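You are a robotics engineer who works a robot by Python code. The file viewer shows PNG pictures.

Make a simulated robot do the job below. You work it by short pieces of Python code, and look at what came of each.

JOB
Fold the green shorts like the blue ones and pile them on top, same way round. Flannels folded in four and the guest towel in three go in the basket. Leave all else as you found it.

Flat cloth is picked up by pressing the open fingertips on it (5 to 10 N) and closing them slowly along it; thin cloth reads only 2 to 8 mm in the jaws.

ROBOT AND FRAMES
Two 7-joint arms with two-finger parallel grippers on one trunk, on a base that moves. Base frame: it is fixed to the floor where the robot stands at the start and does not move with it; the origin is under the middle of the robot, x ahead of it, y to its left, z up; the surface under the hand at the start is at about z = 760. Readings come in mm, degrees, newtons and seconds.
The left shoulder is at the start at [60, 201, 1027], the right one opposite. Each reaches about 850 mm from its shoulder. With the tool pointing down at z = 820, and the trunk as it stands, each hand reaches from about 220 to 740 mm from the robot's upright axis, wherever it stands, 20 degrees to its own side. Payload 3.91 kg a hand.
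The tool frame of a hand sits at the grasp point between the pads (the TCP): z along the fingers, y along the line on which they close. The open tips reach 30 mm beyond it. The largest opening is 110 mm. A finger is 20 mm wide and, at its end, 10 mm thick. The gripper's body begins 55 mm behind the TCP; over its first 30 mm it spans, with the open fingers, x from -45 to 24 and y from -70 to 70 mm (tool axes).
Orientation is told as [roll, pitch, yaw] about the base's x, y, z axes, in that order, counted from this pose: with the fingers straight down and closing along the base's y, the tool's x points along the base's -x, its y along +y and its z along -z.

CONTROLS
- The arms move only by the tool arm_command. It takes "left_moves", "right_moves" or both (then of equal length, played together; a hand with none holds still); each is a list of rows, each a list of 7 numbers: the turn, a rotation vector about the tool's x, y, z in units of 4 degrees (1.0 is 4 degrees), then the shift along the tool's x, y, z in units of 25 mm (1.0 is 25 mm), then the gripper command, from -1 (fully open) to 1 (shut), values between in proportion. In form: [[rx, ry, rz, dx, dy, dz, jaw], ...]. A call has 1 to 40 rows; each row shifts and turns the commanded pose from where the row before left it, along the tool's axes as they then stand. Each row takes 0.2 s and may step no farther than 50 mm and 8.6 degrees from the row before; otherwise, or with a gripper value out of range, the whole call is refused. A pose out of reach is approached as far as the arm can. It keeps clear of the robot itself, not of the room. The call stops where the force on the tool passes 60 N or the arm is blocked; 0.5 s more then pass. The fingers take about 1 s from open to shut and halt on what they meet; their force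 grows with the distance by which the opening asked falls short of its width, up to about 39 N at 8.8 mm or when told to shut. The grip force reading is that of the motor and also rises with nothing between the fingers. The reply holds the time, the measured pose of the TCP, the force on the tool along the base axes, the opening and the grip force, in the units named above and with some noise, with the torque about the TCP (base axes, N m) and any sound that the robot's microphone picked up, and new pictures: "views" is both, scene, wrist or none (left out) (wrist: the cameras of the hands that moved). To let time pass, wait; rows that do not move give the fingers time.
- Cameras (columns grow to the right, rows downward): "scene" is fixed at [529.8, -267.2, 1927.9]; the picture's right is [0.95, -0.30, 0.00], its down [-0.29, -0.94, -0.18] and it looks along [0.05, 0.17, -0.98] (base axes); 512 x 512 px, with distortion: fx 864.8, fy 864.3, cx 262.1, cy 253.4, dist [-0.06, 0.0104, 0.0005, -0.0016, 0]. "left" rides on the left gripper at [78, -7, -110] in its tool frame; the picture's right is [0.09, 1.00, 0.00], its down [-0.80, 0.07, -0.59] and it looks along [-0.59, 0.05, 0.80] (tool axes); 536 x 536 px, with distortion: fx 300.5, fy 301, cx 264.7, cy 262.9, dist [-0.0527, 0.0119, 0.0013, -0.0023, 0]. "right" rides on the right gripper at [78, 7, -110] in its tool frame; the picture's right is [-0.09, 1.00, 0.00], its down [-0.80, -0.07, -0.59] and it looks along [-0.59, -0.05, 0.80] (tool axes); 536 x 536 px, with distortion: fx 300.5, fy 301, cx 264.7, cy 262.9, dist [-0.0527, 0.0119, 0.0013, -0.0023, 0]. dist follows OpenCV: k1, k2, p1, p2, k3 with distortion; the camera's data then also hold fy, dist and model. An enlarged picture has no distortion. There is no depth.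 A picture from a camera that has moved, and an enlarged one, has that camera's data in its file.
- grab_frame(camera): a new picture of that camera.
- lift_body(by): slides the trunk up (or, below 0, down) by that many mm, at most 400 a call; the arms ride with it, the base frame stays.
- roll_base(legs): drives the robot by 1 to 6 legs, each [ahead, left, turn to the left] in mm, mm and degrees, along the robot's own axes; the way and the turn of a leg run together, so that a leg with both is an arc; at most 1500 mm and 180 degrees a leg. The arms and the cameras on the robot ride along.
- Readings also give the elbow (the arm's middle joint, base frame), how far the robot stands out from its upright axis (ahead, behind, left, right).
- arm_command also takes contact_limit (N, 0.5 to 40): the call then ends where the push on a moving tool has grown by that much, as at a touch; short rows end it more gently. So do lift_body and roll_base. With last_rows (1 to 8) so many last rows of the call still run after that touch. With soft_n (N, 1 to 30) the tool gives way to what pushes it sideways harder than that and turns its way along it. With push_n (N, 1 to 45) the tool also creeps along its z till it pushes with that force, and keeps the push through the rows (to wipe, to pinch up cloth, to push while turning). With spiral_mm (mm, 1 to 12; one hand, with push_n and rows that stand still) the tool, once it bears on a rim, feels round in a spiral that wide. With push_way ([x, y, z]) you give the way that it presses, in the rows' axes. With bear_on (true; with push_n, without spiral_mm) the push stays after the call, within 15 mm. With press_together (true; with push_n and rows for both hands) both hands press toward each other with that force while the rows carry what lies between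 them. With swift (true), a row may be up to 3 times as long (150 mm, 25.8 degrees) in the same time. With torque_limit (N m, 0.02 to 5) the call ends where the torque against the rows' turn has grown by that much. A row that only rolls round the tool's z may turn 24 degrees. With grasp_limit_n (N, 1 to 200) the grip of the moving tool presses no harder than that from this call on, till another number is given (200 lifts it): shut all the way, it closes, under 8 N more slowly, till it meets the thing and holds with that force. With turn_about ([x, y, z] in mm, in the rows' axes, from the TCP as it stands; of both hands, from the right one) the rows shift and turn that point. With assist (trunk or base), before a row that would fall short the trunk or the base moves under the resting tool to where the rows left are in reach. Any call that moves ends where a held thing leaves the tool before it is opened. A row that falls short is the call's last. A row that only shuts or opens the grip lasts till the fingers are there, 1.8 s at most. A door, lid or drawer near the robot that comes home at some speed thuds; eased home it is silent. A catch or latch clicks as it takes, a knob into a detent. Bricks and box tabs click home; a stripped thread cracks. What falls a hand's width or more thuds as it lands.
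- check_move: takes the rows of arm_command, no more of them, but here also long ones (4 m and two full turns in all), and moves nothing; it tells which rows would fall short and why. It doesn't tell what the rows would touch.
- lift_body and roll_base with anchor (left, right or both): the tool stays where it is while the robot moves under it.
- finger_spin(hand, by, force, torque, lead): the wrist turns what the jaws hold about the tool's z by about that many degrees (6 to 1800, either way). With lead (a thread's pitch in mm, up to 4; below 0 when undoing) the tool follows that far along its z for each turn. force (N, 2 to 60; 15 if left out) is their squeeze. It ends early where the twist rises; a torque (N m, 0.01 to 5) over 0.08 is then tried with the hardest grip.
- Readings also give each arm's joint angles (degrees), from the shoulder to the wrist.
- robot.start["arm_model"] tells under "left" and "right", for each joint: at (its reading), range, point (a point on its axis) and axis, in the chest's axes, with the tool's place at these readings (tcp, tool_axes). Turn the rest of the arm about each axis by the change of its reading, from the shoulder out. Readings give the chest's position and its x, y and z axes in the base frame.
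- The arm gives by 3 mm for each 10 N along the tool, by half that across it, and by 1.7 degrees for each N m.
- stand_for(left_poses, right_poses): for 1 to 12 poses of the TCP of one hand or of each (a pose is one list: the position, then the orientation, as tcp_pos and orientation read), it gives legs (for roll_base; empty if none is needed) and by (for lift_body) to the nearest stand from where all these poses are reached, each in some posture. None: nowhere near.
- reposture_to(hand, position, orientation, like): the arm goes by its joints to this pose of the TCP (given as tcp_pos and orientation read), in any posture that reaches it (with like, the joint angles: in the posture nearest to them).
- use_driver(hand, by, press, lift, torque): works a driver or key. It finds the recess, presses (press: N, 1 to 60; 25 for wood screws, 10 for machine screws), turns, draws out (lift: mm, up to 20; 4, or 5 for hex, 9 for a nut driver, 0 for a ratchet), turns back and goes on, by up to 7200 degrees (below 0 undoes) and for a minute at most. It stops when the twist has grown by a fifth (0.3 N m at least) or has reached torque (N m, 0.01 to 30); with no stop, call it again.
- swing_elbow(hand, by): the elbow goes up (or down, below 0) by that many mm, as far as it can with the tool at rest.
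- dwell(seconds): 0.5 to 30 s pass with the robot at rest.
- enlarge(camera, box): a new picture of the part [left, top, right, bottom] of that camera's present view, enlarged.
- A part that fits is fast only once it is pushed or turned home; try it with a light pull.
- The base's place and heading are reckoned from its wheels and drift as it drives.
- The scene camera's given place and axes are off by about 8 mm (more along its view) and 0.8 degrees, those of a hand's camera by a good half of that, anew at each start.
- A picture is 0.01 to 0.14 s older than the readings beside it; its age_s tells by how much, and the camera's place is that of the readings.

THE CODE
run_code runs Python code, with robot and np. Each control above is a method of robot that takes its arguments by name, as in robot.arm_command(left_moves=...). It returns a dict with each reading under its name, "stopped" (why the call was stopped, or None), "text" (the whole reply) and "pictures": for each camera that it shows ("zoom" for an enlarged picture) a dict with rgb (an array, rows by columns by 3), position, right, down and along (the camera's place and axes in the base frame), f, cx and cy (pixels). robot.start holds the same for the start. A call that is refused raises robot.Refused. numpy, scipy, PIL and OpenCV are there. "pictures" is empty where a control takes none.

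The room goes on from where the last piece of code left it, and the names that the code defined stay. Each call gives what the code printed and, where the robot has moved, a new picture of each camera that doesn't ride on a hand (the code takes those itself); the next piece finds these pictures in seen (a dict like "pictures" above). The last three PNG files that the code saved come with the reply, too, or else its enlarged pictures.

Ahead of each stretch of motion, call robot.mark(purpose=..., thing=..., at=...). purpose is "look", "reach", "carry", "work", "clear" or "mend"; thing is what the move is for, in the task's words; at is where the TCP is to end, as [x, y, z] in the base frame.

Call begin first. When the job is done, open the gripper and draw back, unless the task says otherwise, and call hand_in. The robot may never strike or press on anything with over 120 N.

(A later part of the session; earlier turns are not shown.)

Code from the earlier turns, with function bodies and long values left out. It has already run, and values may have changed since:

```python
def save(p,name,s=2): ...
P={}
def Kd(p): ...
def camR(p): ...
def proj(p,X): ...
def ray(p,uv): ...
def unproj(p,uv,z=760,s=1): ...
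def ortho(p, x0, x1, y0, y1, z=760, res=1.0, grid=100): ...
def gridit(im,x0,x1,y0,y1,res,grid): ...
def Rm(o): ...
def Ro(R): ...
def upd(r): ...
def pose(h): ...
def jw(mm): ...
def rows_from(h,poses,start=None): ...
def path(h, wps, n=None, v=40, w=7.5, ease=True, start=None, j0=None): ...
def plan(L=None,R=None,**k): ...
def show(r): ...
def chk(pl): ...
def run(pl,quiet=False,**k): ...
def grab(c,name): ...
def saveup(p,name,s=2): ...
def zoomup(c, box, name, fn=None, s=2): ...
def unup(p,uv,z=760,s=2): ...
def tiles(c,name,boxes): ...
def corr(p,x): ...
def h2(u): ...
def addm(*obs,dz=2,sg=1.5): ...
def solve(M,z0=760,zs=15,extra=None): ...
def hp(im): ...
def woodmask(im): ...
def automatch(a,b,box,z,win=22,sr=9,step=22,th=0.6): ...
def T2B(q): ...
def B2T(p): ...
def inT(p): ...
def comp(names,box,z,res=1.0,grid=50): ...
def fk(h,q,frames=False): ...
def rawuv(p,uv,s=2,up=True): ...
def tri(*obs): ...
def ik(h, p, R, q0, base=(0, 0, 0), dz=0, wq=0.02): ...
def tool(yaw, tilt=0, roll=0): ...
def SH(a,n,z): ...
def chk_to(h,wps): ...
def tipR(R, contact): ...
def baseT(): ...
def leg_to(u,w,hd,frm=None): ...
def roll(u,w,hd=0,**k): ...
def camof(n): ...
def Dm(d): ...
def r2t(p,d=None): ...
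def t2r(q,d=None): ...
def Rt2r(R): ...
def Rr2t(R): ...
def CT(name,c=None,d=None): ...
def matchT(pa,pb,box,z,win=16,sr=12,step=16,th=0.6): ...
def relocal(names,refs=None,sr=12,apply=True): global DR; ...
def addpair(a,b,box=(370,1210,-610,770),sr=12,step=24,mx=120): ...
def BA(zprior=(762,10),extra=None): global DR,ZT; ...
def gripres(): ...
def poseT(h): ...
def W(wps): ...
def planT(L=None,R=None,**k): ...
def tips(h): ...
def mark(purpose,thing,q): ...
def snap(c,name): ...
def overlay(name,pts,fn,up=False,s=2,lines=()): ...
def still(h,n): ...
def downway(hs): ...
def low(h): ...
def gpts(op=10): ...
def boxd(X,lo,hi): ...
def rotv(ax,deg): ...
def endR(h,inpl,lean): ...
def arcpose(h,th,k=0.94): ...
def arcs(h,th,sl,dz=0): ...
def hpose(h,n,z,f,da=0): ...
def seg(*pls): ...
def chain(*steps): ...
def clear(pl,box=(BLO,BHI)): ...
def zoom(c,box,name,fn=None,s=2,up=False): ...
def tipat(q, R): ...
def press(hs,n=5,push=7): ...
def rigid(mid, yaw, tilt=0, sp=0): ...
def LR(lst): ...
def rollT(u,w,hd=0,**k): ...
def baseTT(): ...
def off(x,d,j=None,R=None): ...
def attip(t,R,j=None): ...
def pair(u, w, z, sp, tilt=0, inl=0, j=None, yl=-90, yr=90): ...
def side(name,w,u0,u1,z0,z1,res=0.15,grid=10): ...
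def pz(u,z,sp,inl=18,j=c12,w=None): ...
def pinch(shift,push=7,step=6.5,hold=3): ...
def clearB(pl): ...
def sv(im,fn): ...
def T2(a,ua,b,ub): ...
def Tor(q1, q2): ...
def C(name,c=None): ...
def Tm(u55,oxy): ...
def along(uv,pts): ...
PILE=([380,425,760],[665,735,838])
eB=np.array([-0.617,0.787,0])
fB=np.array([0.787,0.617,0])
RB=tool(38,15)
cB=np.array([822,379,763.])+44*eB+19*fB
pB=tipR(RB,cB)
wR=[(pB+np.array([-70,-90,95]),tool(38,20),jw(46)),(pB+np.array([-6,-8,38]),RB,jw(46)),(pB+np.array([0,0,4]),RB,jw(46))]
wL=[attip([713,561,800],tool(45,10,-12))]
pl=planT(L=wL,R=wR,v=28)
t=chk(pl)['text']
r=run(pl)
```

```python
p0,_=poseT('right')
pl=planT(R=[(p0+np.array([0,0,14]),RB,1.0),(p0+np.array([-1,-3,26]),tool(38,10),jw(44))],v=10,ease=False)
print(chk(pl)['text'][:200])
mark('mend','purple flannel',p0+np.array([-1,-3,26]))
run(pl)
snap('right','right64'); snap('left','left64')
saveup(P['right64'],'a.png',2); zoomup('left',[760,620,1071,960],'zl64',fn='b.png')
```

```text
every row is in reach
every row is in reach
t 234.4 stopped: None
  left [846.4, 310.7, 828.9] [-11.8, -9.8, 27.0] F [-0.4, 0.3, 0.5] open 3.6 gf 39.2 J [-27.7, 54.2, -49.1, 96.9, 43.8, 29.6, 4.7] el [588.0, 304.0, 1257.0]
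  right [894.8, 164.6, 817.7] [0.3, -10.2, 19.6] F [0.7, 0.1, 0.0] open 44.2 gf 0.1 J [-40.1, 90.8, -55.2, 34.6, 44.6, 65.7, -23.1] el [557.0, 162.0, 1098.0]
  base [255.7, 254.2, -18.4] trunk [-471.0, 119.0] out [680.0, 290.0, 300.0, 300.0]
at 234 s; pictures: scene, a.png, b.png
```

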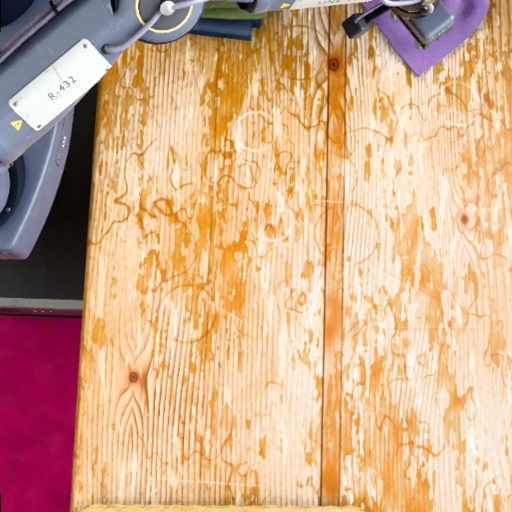

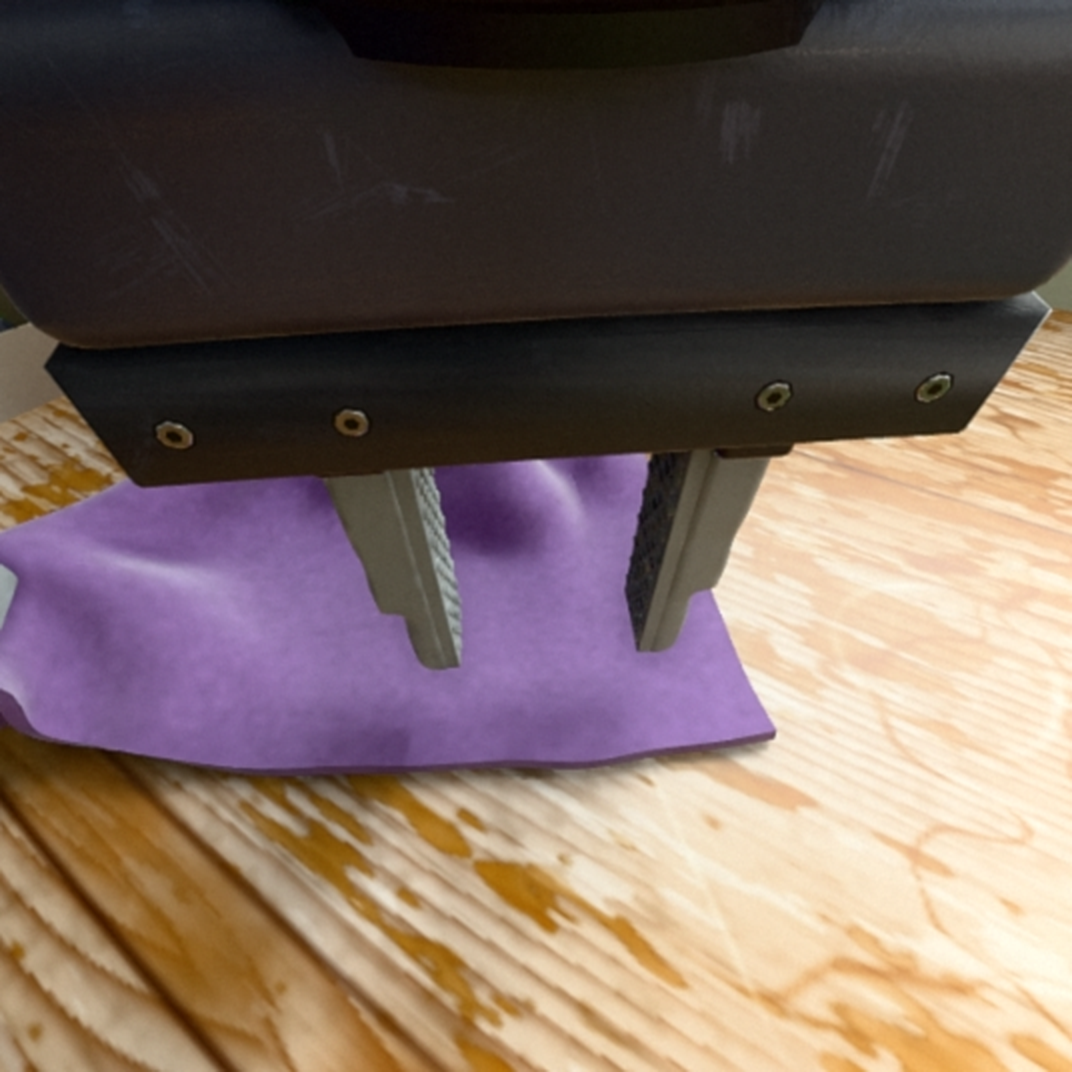

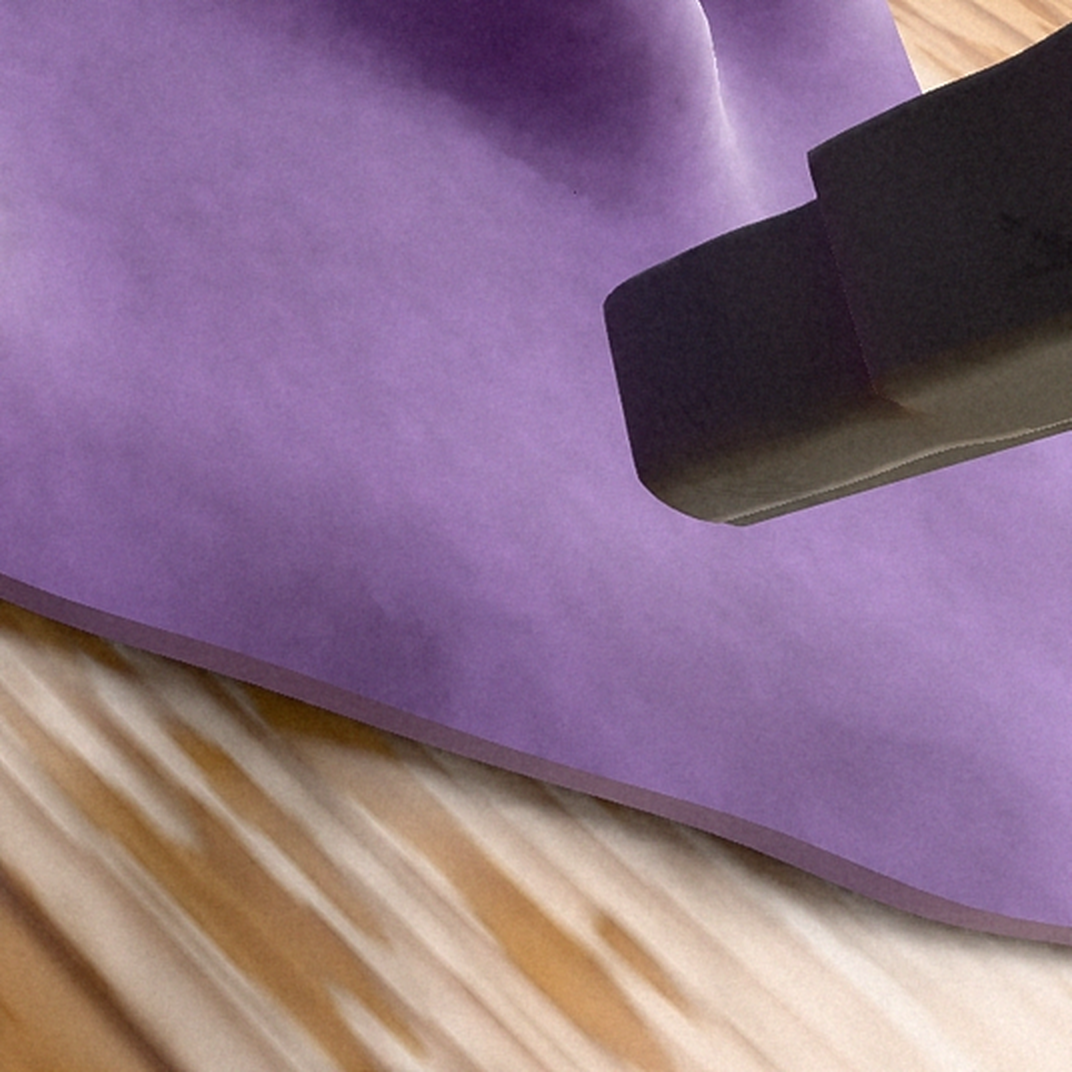

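```python
sv(ortho(CT('right64'),720,940,340,580,z=765,res=0.25,grid=20),'a.png')
sv(ortho(CT('left64'),720,940,340,580,z=765,res=0.25,grid=20),'b.png')
zoomup('right',[380,420,800,800],'zr64',fn='c.png')
print(tips('right'),tips('left'))
```

```text
[800.9 441.9 788.2] [712.9 561.3 800. ]
at 234 s; pictures: a.png, b.png, c.png
```

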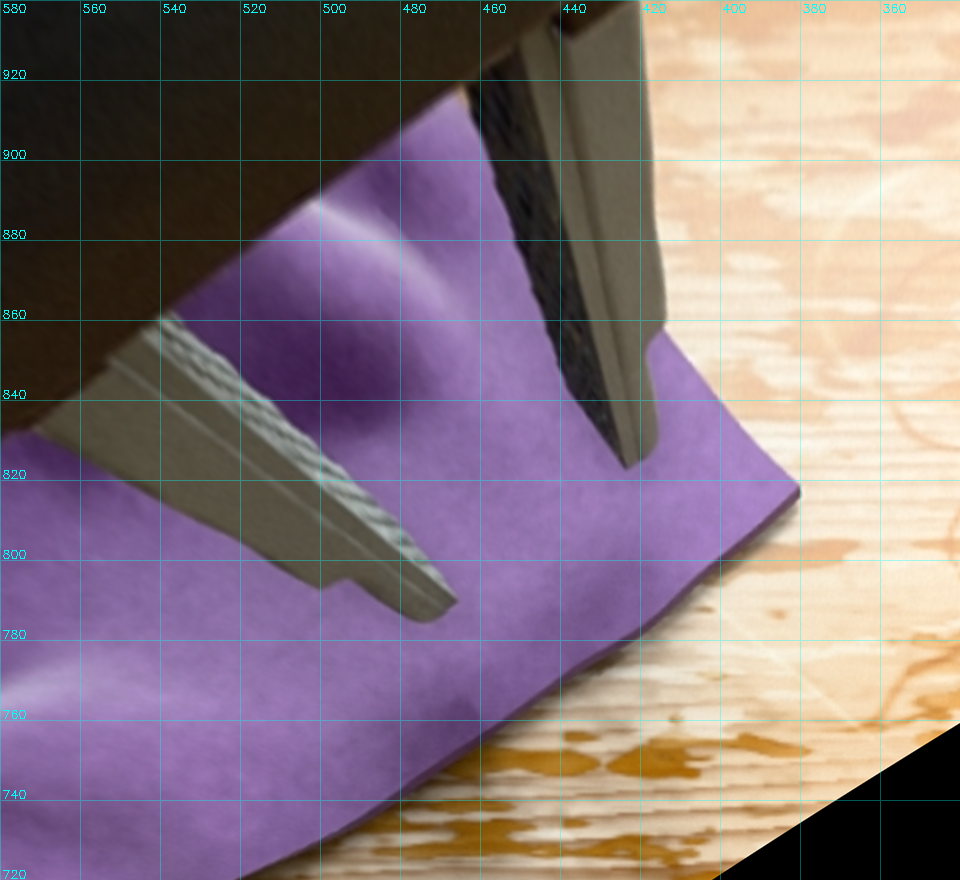

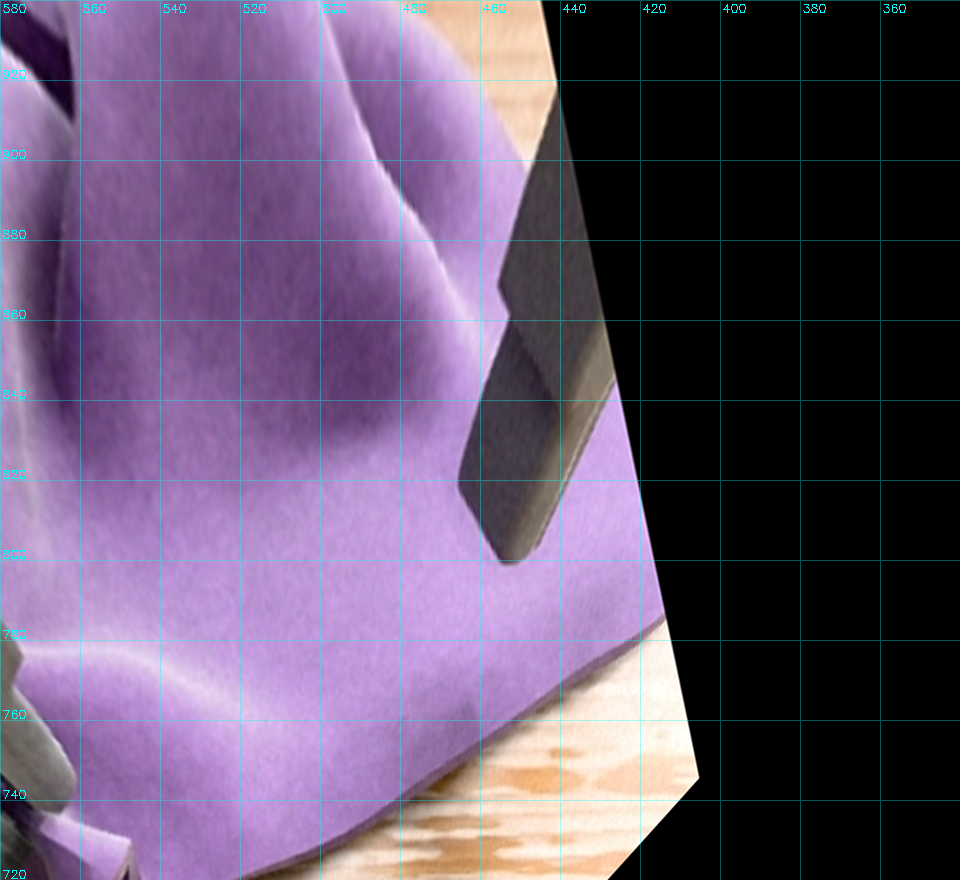

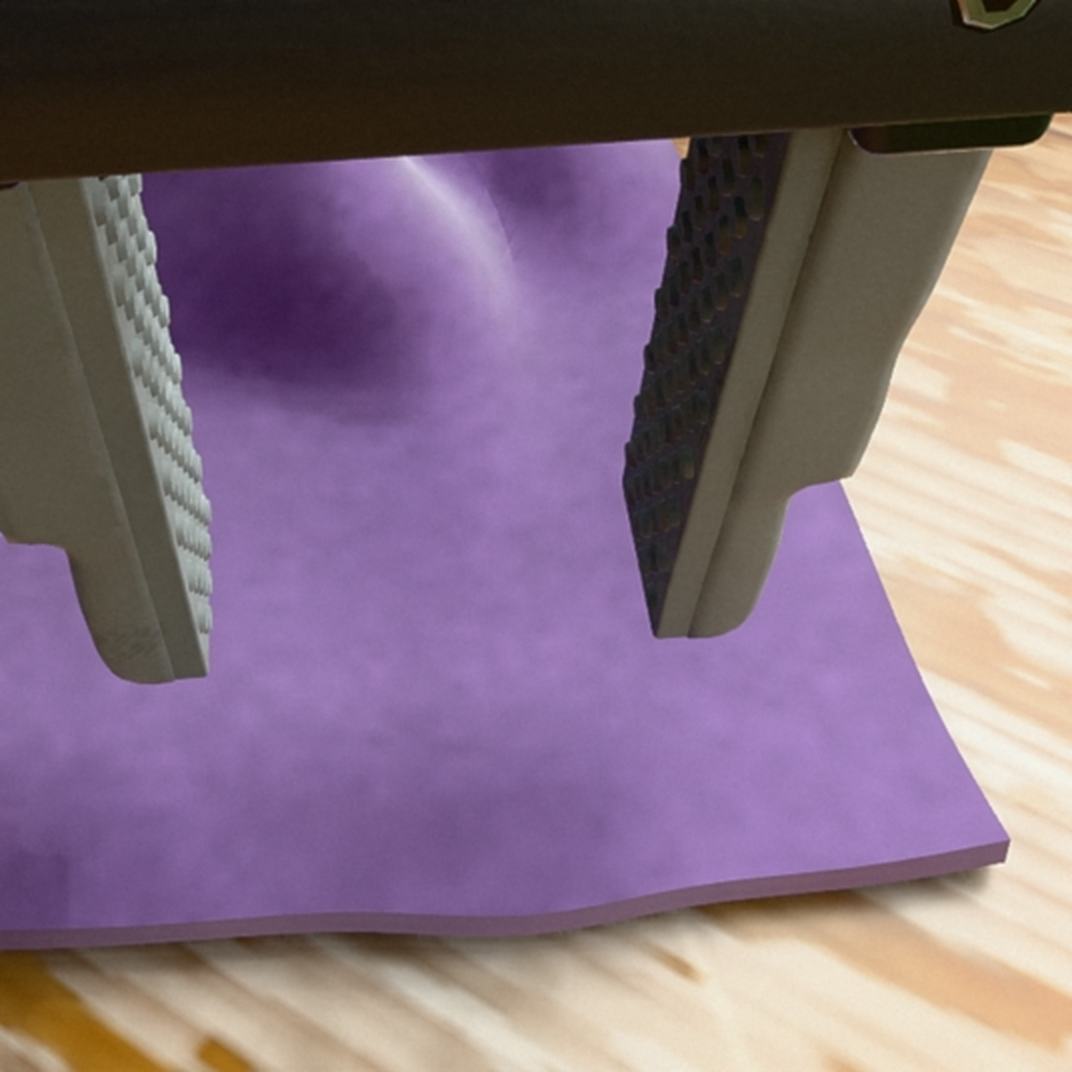

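```python
eB=np.array([-0.61,0.79,0]); fB=np.array([0.79,0.61,0])
RB=tool(37.5,6); cB=np.array([817,380,763.])+50*eB+17*fB; pB=tipR(RB,cB); print(cB)
pl=planT(R=[(pB+np.array([0,0,16]),RB,jw(60)),(pB+np.array([0,0,4]),RB,jw(60))],v=9); t=chk(pl)['text']; print(t[:200],len(pl['right']))
if 'every row' in t:
    mark('mend','purple flannel',pB)
    run(pl,quiet=True); press(['right'],n=4,push=8)
    snap('right','right65')
    pinch({'right':list(22*eB)},step=4.5,push=8)
    snap('right','right66'); snap('left','left66')
    saveup(P['right65'],'a.png',2); saveup(P['right66'],'b.png',2); saveup(P['left66'],'c.png',2)
```

```text
[799.9 429.9 763. ]
every row is in reach
every row is in reach 3
t 236.3 stopped: None
  left [846.1, 310.5, 828.9] [-11.8, -9.8, 27.0] F [-0.3, 0.4, 0.1] open 3.6 gf 38.9 J [-27.6, 54.3, -49.0, 96.8, 43.8, 29.7, 4.7] el [588.0, 304.0, 1256.0]
  right [899.2, 156.5, 794.6] [0.0, -6.1, 19.4] F [-1.4, -0.5, 8.3] open 60.2 gf 0.0 J [-33.8, 96.3, -56.2, 21.0, 42.2, 72.9, -17.8] el [571.0, 138.0, 1057.0]
  base [255.7, 254.2, -18.4] trunk [-471.0, 119.0] out [690.0, 290.0, 300.0, 300.0]
{'right': (array([806. , 434.1, 764.8]), np.float64(763.9))}
t 239.9 stopped: None
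  left [846.3, 310.5, 828.9] [-11.8, -9.8, 27.0] F [-0.5, 0.4, 0.0] open 3.6 gf 38.7 J [-27.6, 54.3, -49.1, 96.9, 43.8, 29.7, 4.7] el [588.0, 304.0, 1256.0]
  right [892.5, 177.1, 794.5] [-0.3, -5.9, 19.1] F [1.7, -2.4, 7.8] open 6.5 gf 8.9 J [-36.7, 96.2, -55.7, 23.4, 41.8, 72.0, -16.2] el [566.0, 154.0, 1062.0]
  base [255.7, 254.2, -18.4] trunk [-471.0, 119.0] out [680.0, 290.0, 300.0, 300.0]
{'right': (array([793.2, 451.4, 764.7]), np.float64(763.8))}
at 240 s; pictures: scene, a.png, b.png, c.png
```

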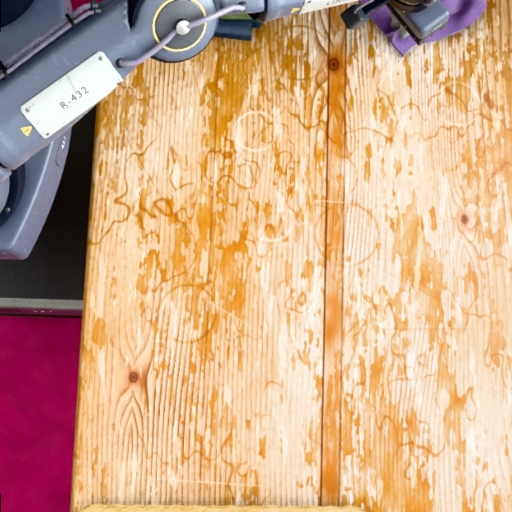

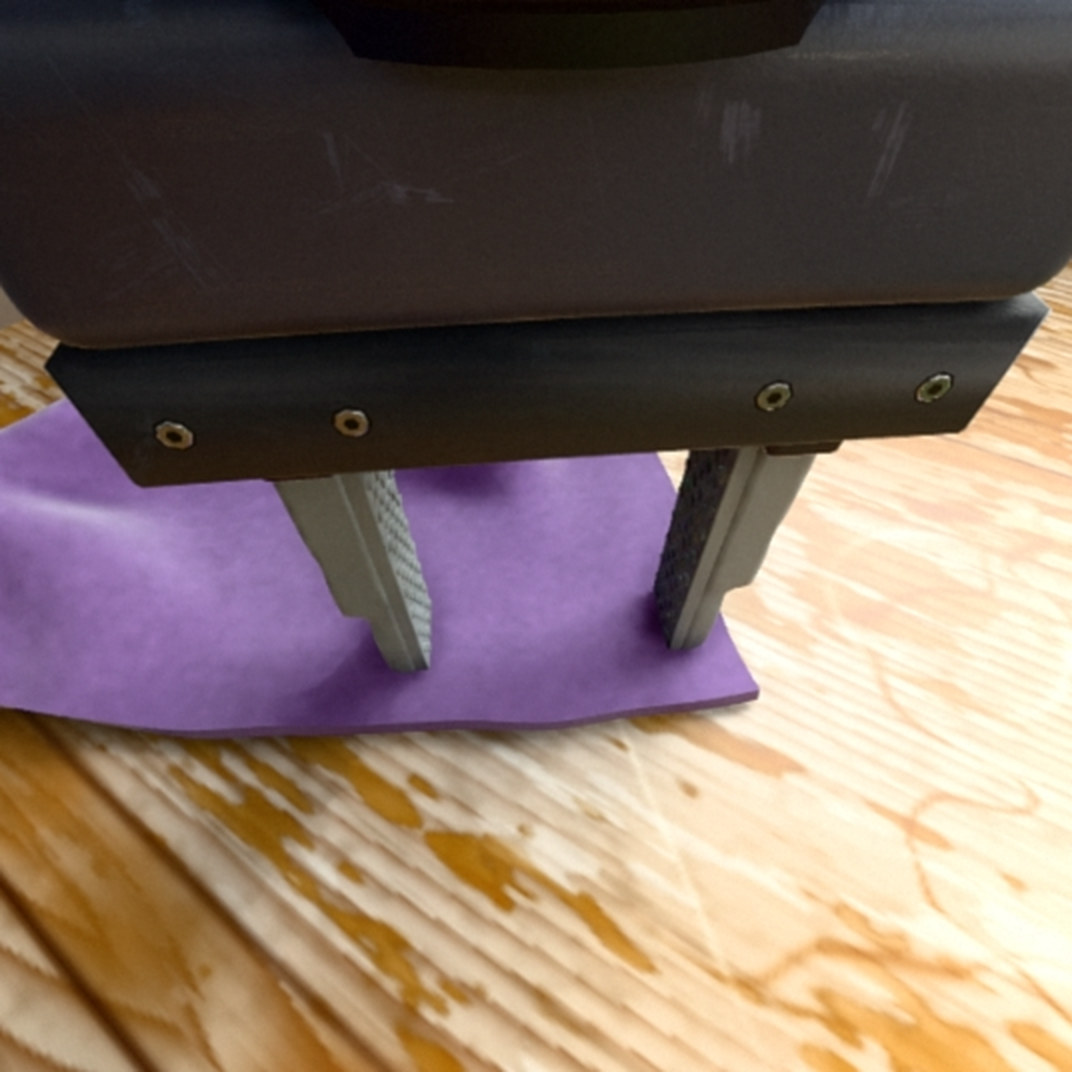

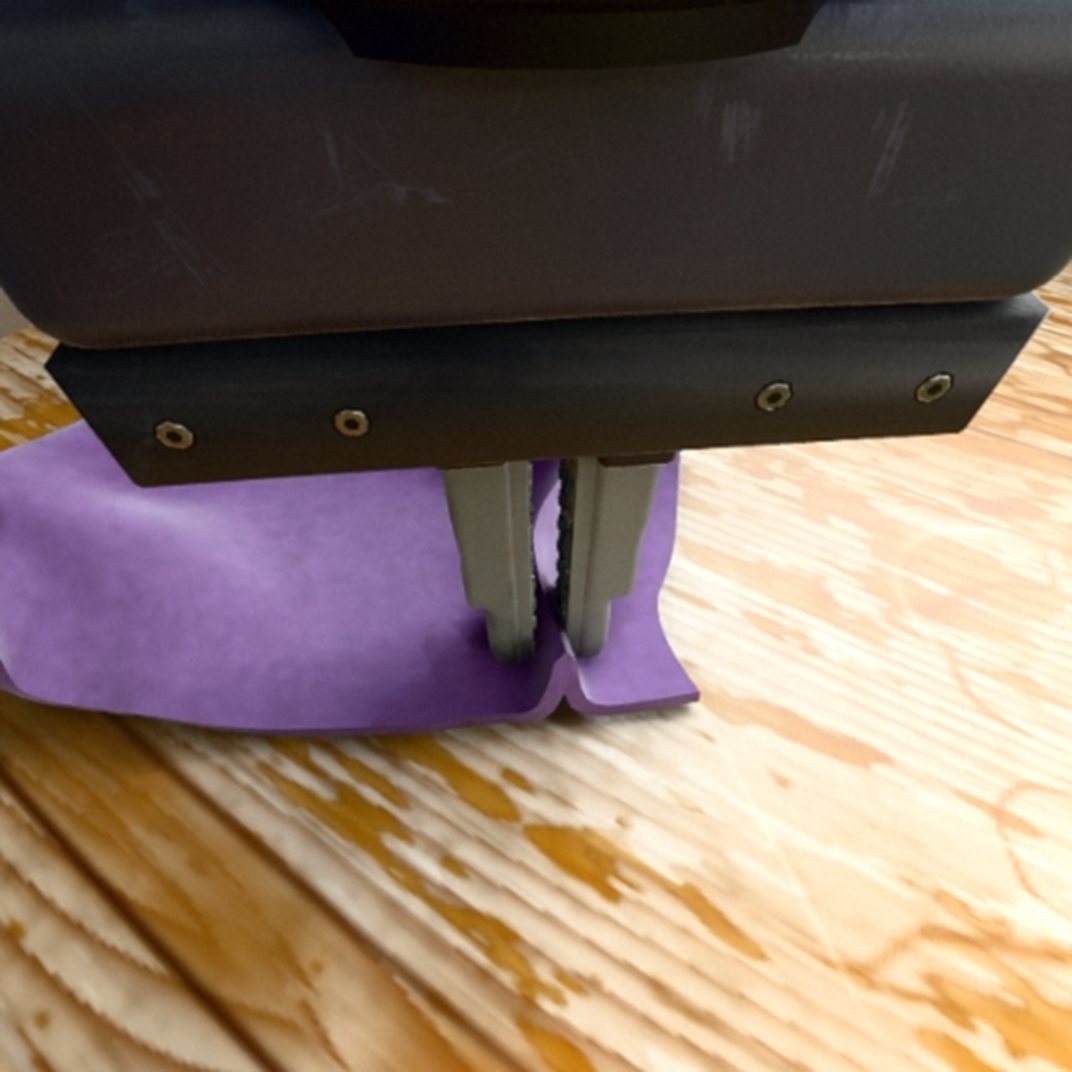

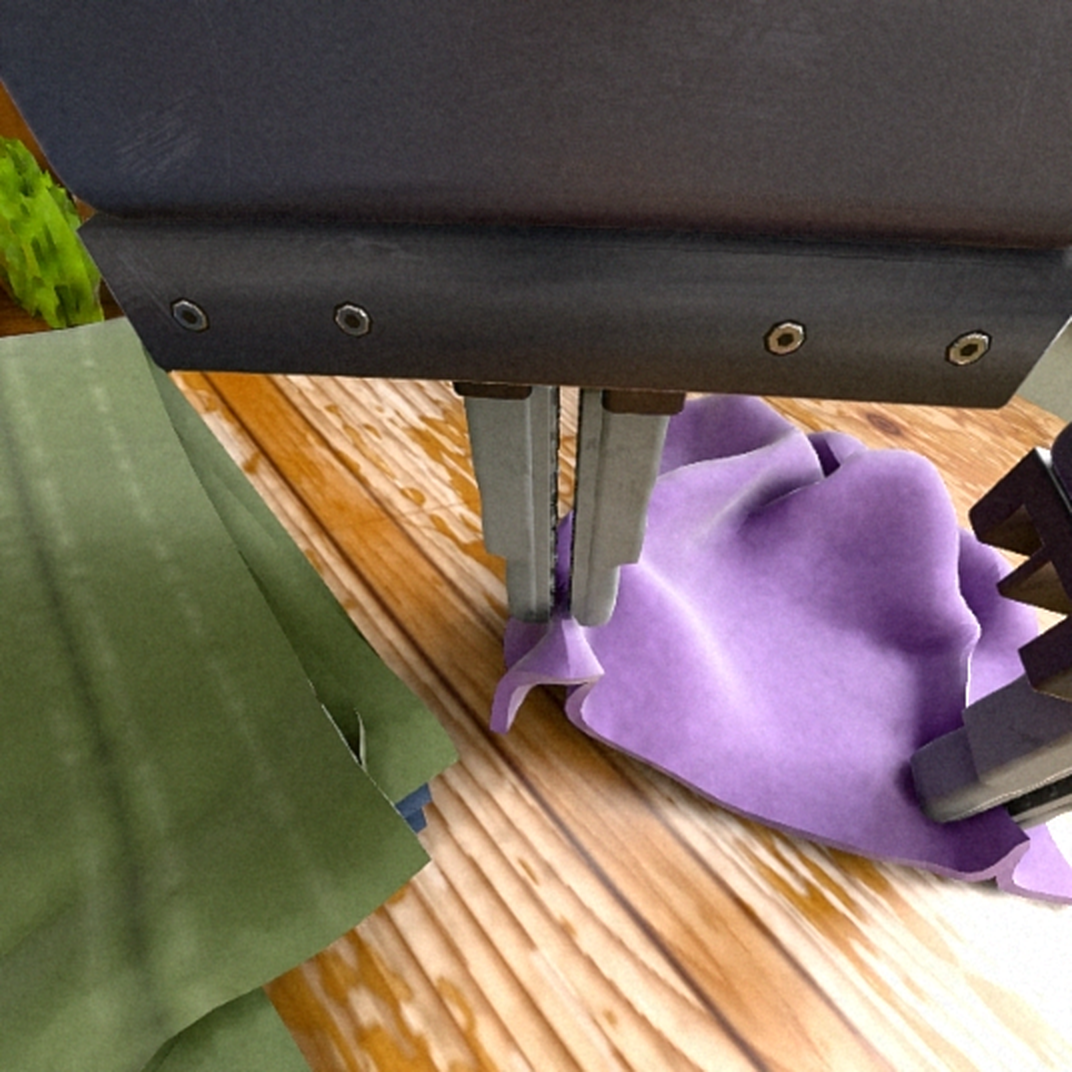

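```python
def pair2(u,w,z,yaw,sp,tilt,lean=10,j=None):
    e=np.array([-np.sin(np.radians(yaw)),np.cos(np.radians(yaw)),0]); c=np.array([u,w,z],float)
    return {'left':attip(c+e*sp/2,tool(yaw,tilt,-lean),j),'right':attip(c-e*sp/2,tool(yaw,tilt,lean),j)}
wp=LR([pair2(765,500,835,34,141,10,9),pair2(770,465,930,20,144,15),pair2(755,415,1020,5,146,20),pair2(745,385,1060,0,147,20)])
pl=planT(*wp,v=28); clear(pl,box=PILE); t=chk(pl)['text']; print(t[:600])
print([round(np.linalg.norm((a[0]+a[1]@[0,0,30])-(b[0]+b[1]@[0,0,30]))) for a,b in zip(pl['left'],pl['right'])])
```

```text
left 13 rows; basket 26 min z 806.4
right 13 rows; basket 64 min z 777.0
hands apart 41
every row is in reach
every row is in reach
[140, 138, 137, 137, 138, 140, 141, 141, 142, 143, 145, 146, 147]
at 240 s; pictures: scene
```

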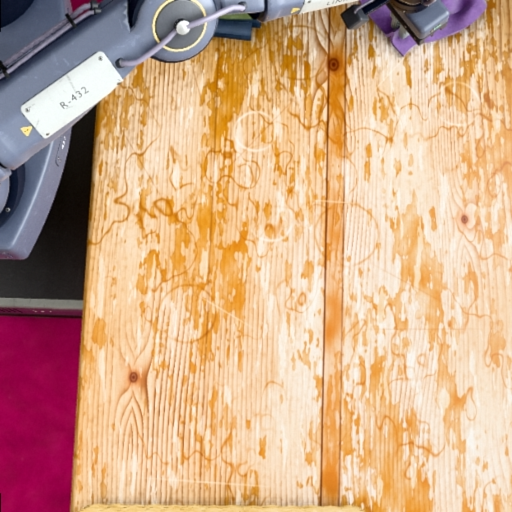

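```python
mark('carry','purple flannel',[735,385,1088])
r=run(pl)
snap('right','right67'); snap('left','left67'); snap('scene','sc67')
saveup(P['left67'],'a.png',2); saveup(P['right67'],'b.png',2)
```

```text
t 243.0 stopped: None
  left [843.5, 207.7, 1087.5] [-10.0, -20.2, -18.2] F [-0.5, 0.9, -0.1] open 3.4 gf 39.5 J [-46.5, 36.3, -53.9, 77.2, 21.2, 59.9, -8.8] el [491.0, 346.0, 1333.0]
  right [794.2, 57.8, 1082.8] [10.2, -19.9, -18.3] F [0.6, 0.1, -0.6] open 5.8 gf 5.9 J [-60.4, 53.8, -70.3, 71.6, 41.4, 65.8, -6.7] el [423.0, 152.0, 1297.0]
  base [255.7, 254.2, -18.4] trunk [-471.0, 119.0] out [600.0, 290.0, 300.0, 300.0]
at 245 s; pictures: scene, a.png, b.png
```

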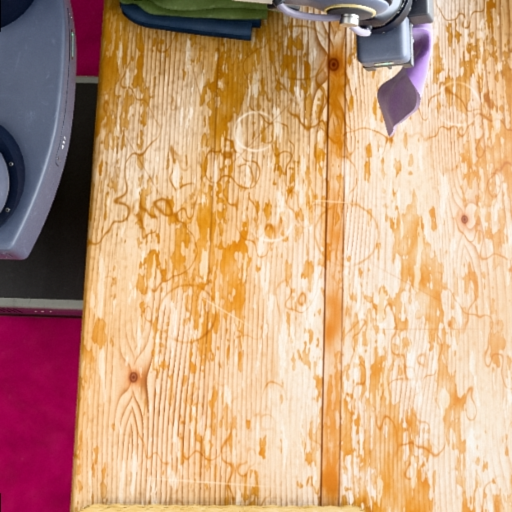

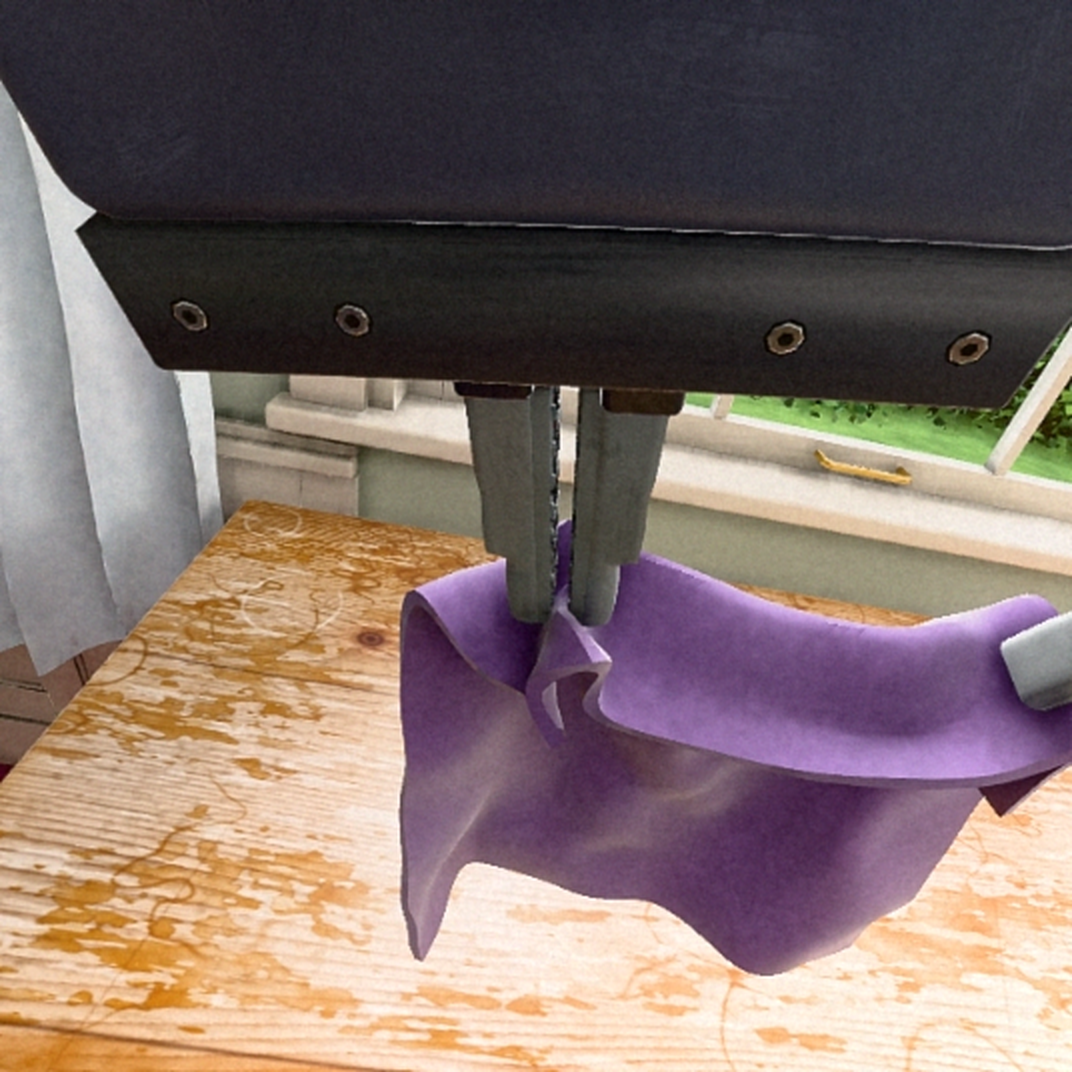

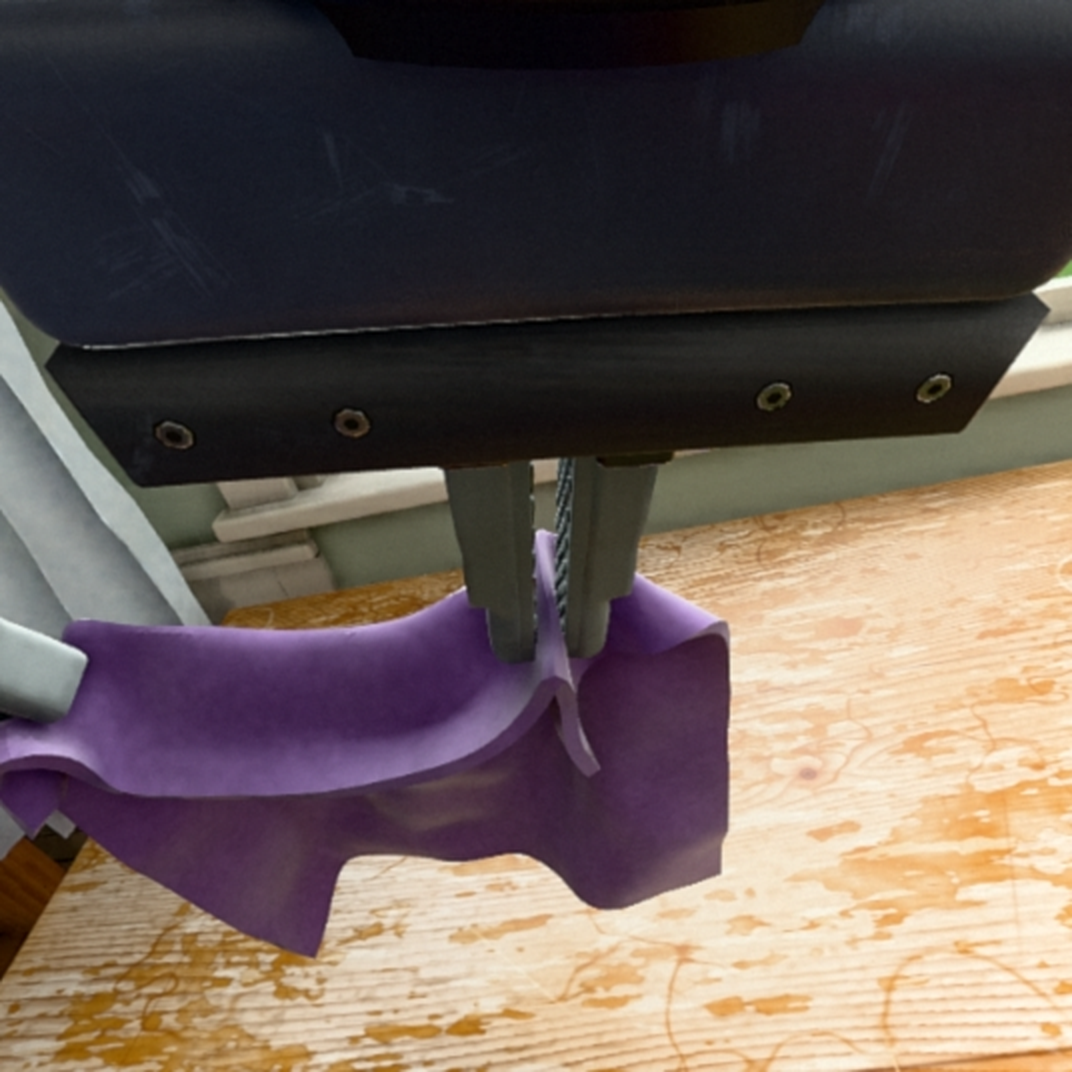

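```python
mark('carry','purple flannel',[675,122,1088])
rollT(100,60,0)
snap('right','right68'); snap('left','left68'); snap('scene','sc68')
relocal(['left68','right68'],refs=['sc18','left2','right2','left18','right18'],sr=18)
print(baseTT(),tips('left'),tips('right'))
WC=80
wp=LR([pair2(770,95,1052,0,151,22),pair2(808,WC,1030,0,154,24),pair2(770,WC,985,0,155,22),pair2(680,WC,895,0,155,16),pair2(590,WC,825,0,155,8),pair2(520,WC,797,0,155,0,8)])
pl=planT(*wp,v=28); clear(pl); t=chk(pl)['text']; print(t[:600])
saveup(P['left68'],'a.png',2)
```

```text
leg [ -61.6 -263.1    0.1]
t 247.2 stopped: None
  left [699.7, -26.3, 1087.5] [-9.9, -20.1, -18.7] F [-0.2, 0.3, 0.0] open 3.4 gf 39.5 J [-46.5, 36.2, -53.8, 77.2, 21.2, 60.0, -9.1] el [348.0, 114.0, 1333.0]
  right [650.0, -176.1, 1082.8] [10.2, -19.9, -18.4] F [0.3, -0.1, -0.5] open 5.8 gf 5.7 J [-60.4, 53.8, -70.3, 71.6, 41.4, 65.8, -6.7] el [279.0, -81.0, 1297.0]
  base [113.9, 29.0, -18.7] trunk [-472.0, 118.0] out [600.0, 290.0, 300.0, 300.0]
baseT [98.3 64.5  0.3]
left68 sc18 69 [-0.1  1.8] [0.5 0.4]
left68 left2 272 [0.8 4.2] [0.5 1. ]
left68 right2 38 [0.3 1. ] [0.6 0.9]
left68 left18 90 [2.9 3.9] [0.9 0.5]
left68 right18 82 [4.2 4. ] [2.2 1. ]
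right68 sc18 107 [-0.1  0.4] [1.  1.6]
right68 left2 188 [1.3 2. ] [0.7 1.1]
right68 right2 197 [ 0.8 -1.6] [1.1 3.1]
right68 left18 1 [4.5 3.5] [0. 0.]
right68 right18 33 [-0.5  2.3] [3.4 0.9]
shift at [1011.8  167.5] [0.82, 3.06, 0.02] med res 1.0005927603596092 DR [-0.35, 4.22, -0.7]
[98.7 67.5 -0.4] [ 682.3  193.7 1059.7] [ 682.1   46.4 1055. ]
left 19 rows; basket 324 min z 797.6
right 19 rows; basket 144 min z 797.6
hands apart 67
every row is in reach
every row is in reach
at 251 s; pictures: scene, a.png
```

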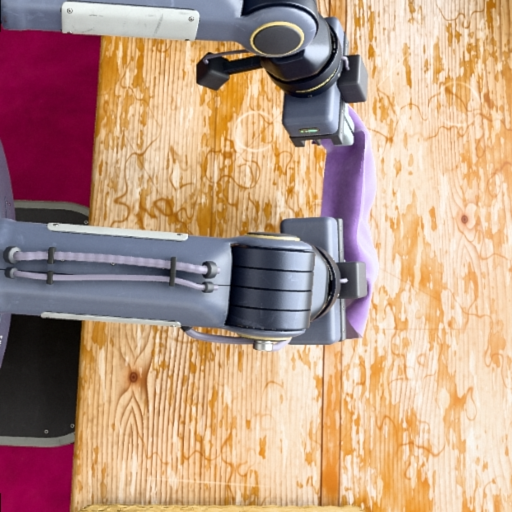

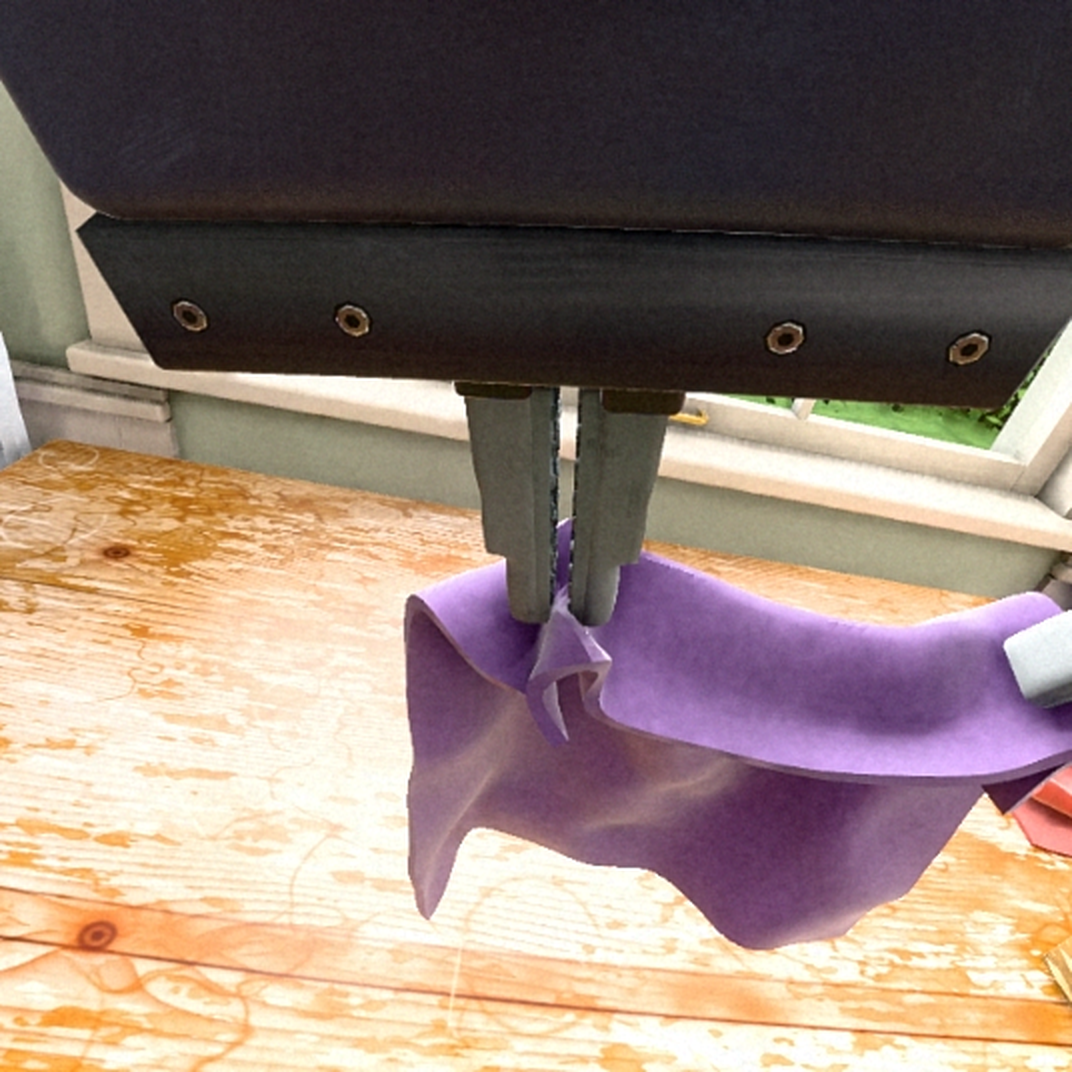

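```python
saveup(P['right68'],'b.png',2)
a_,b_=CT('left67'),CT('right67')
print(T2(a_,(421,960),b_,(315,955)),T2(a_,(765,973),b_,(607,908)),T2(a_,(467,862),b_,(350,856)))
```

```text
(array([750.1, 476.7, 837.6]), [11.8, 11.8]) (array([746.5, 318.7, 867.7]), [9.8, 9.8]) (array([793.7, 461.2, 851.6]), [12.6, 12.6])
at 251 s; pictures: b.png
```

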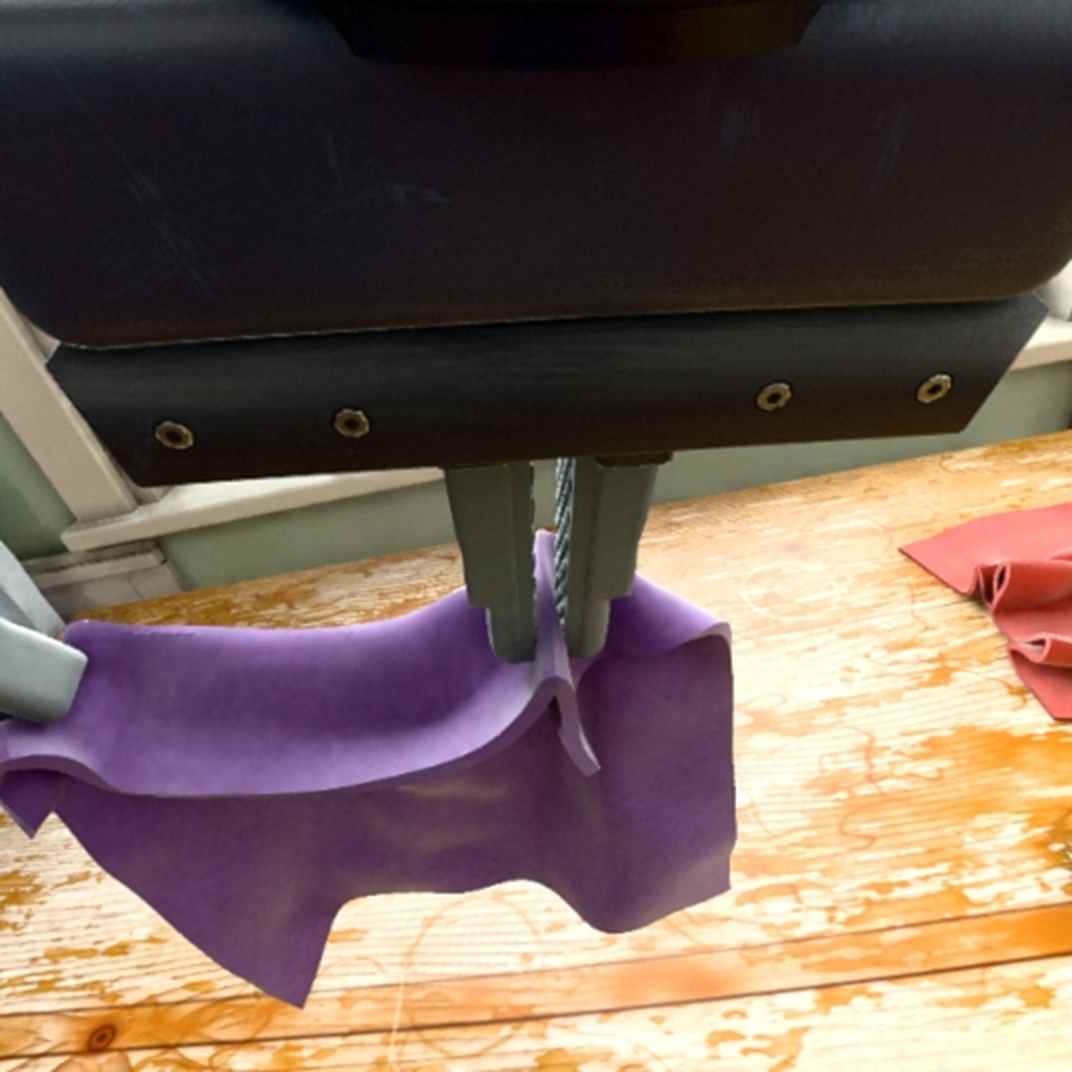

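```python
WC=70
wp=LR([pair2(765,132,1045,0,151,22),pair2(805,135,1012,0,154,24),pair2(772,105,975,0,155,22),pair2(690,78,900,0,155,16),pair2(595,WC,828,0,156,8),pair2(520,WC,799,0,156,0,8)])
pl=planT(*wp,v=26); clear(pl); t=chk(pl)['text']; print(t[:600])
if 'every row' in t:
    mark('work','purple flannel',[520,WC,829])
    run(pl)
    snap('right','right69'); snap('left','left69'); snap('scene','sc69')
    saveup(P['left69'],'a.png',2); saveup(P['right69'],'b.png',2); save(P['sc69'],'c.png',2)
```

```text
left 20 rows; basket 314 min z 799.6
right 20 rows; basket 134 min z 799.6
hands apart 67
every row is in reach
every row is in reach
t 256.1 stopped: None
  left [540.6, -22.1, 828.5] [-8.1, 0.2, -18.3] F [-0.1, 0.2, 0.2] open 3.6 gf 38.9 J [-42.8, 50.6, -40.6, 110.5, 34.1, 34.6, -15.7] el [383.0, 48.0, 1290.0]
  right [489.1, -178.4, 828.8] [7.9, 0.1, -18.1] F [0.6, 0.0, 0.0] open 5.8 gf 5.6 J [-53.9, 59.9, -53.8, 109.2, 52.1, 43.2, -27.2] el [318.0, -83.0, 1267.0]
  base [114.0, 29.1, -18.6] trunk [-472.0, 118.0] out [480.0, 290.0, 300.0, 300.0]
at 256 s; pictures: scene, a.png, b.png, c.png
```

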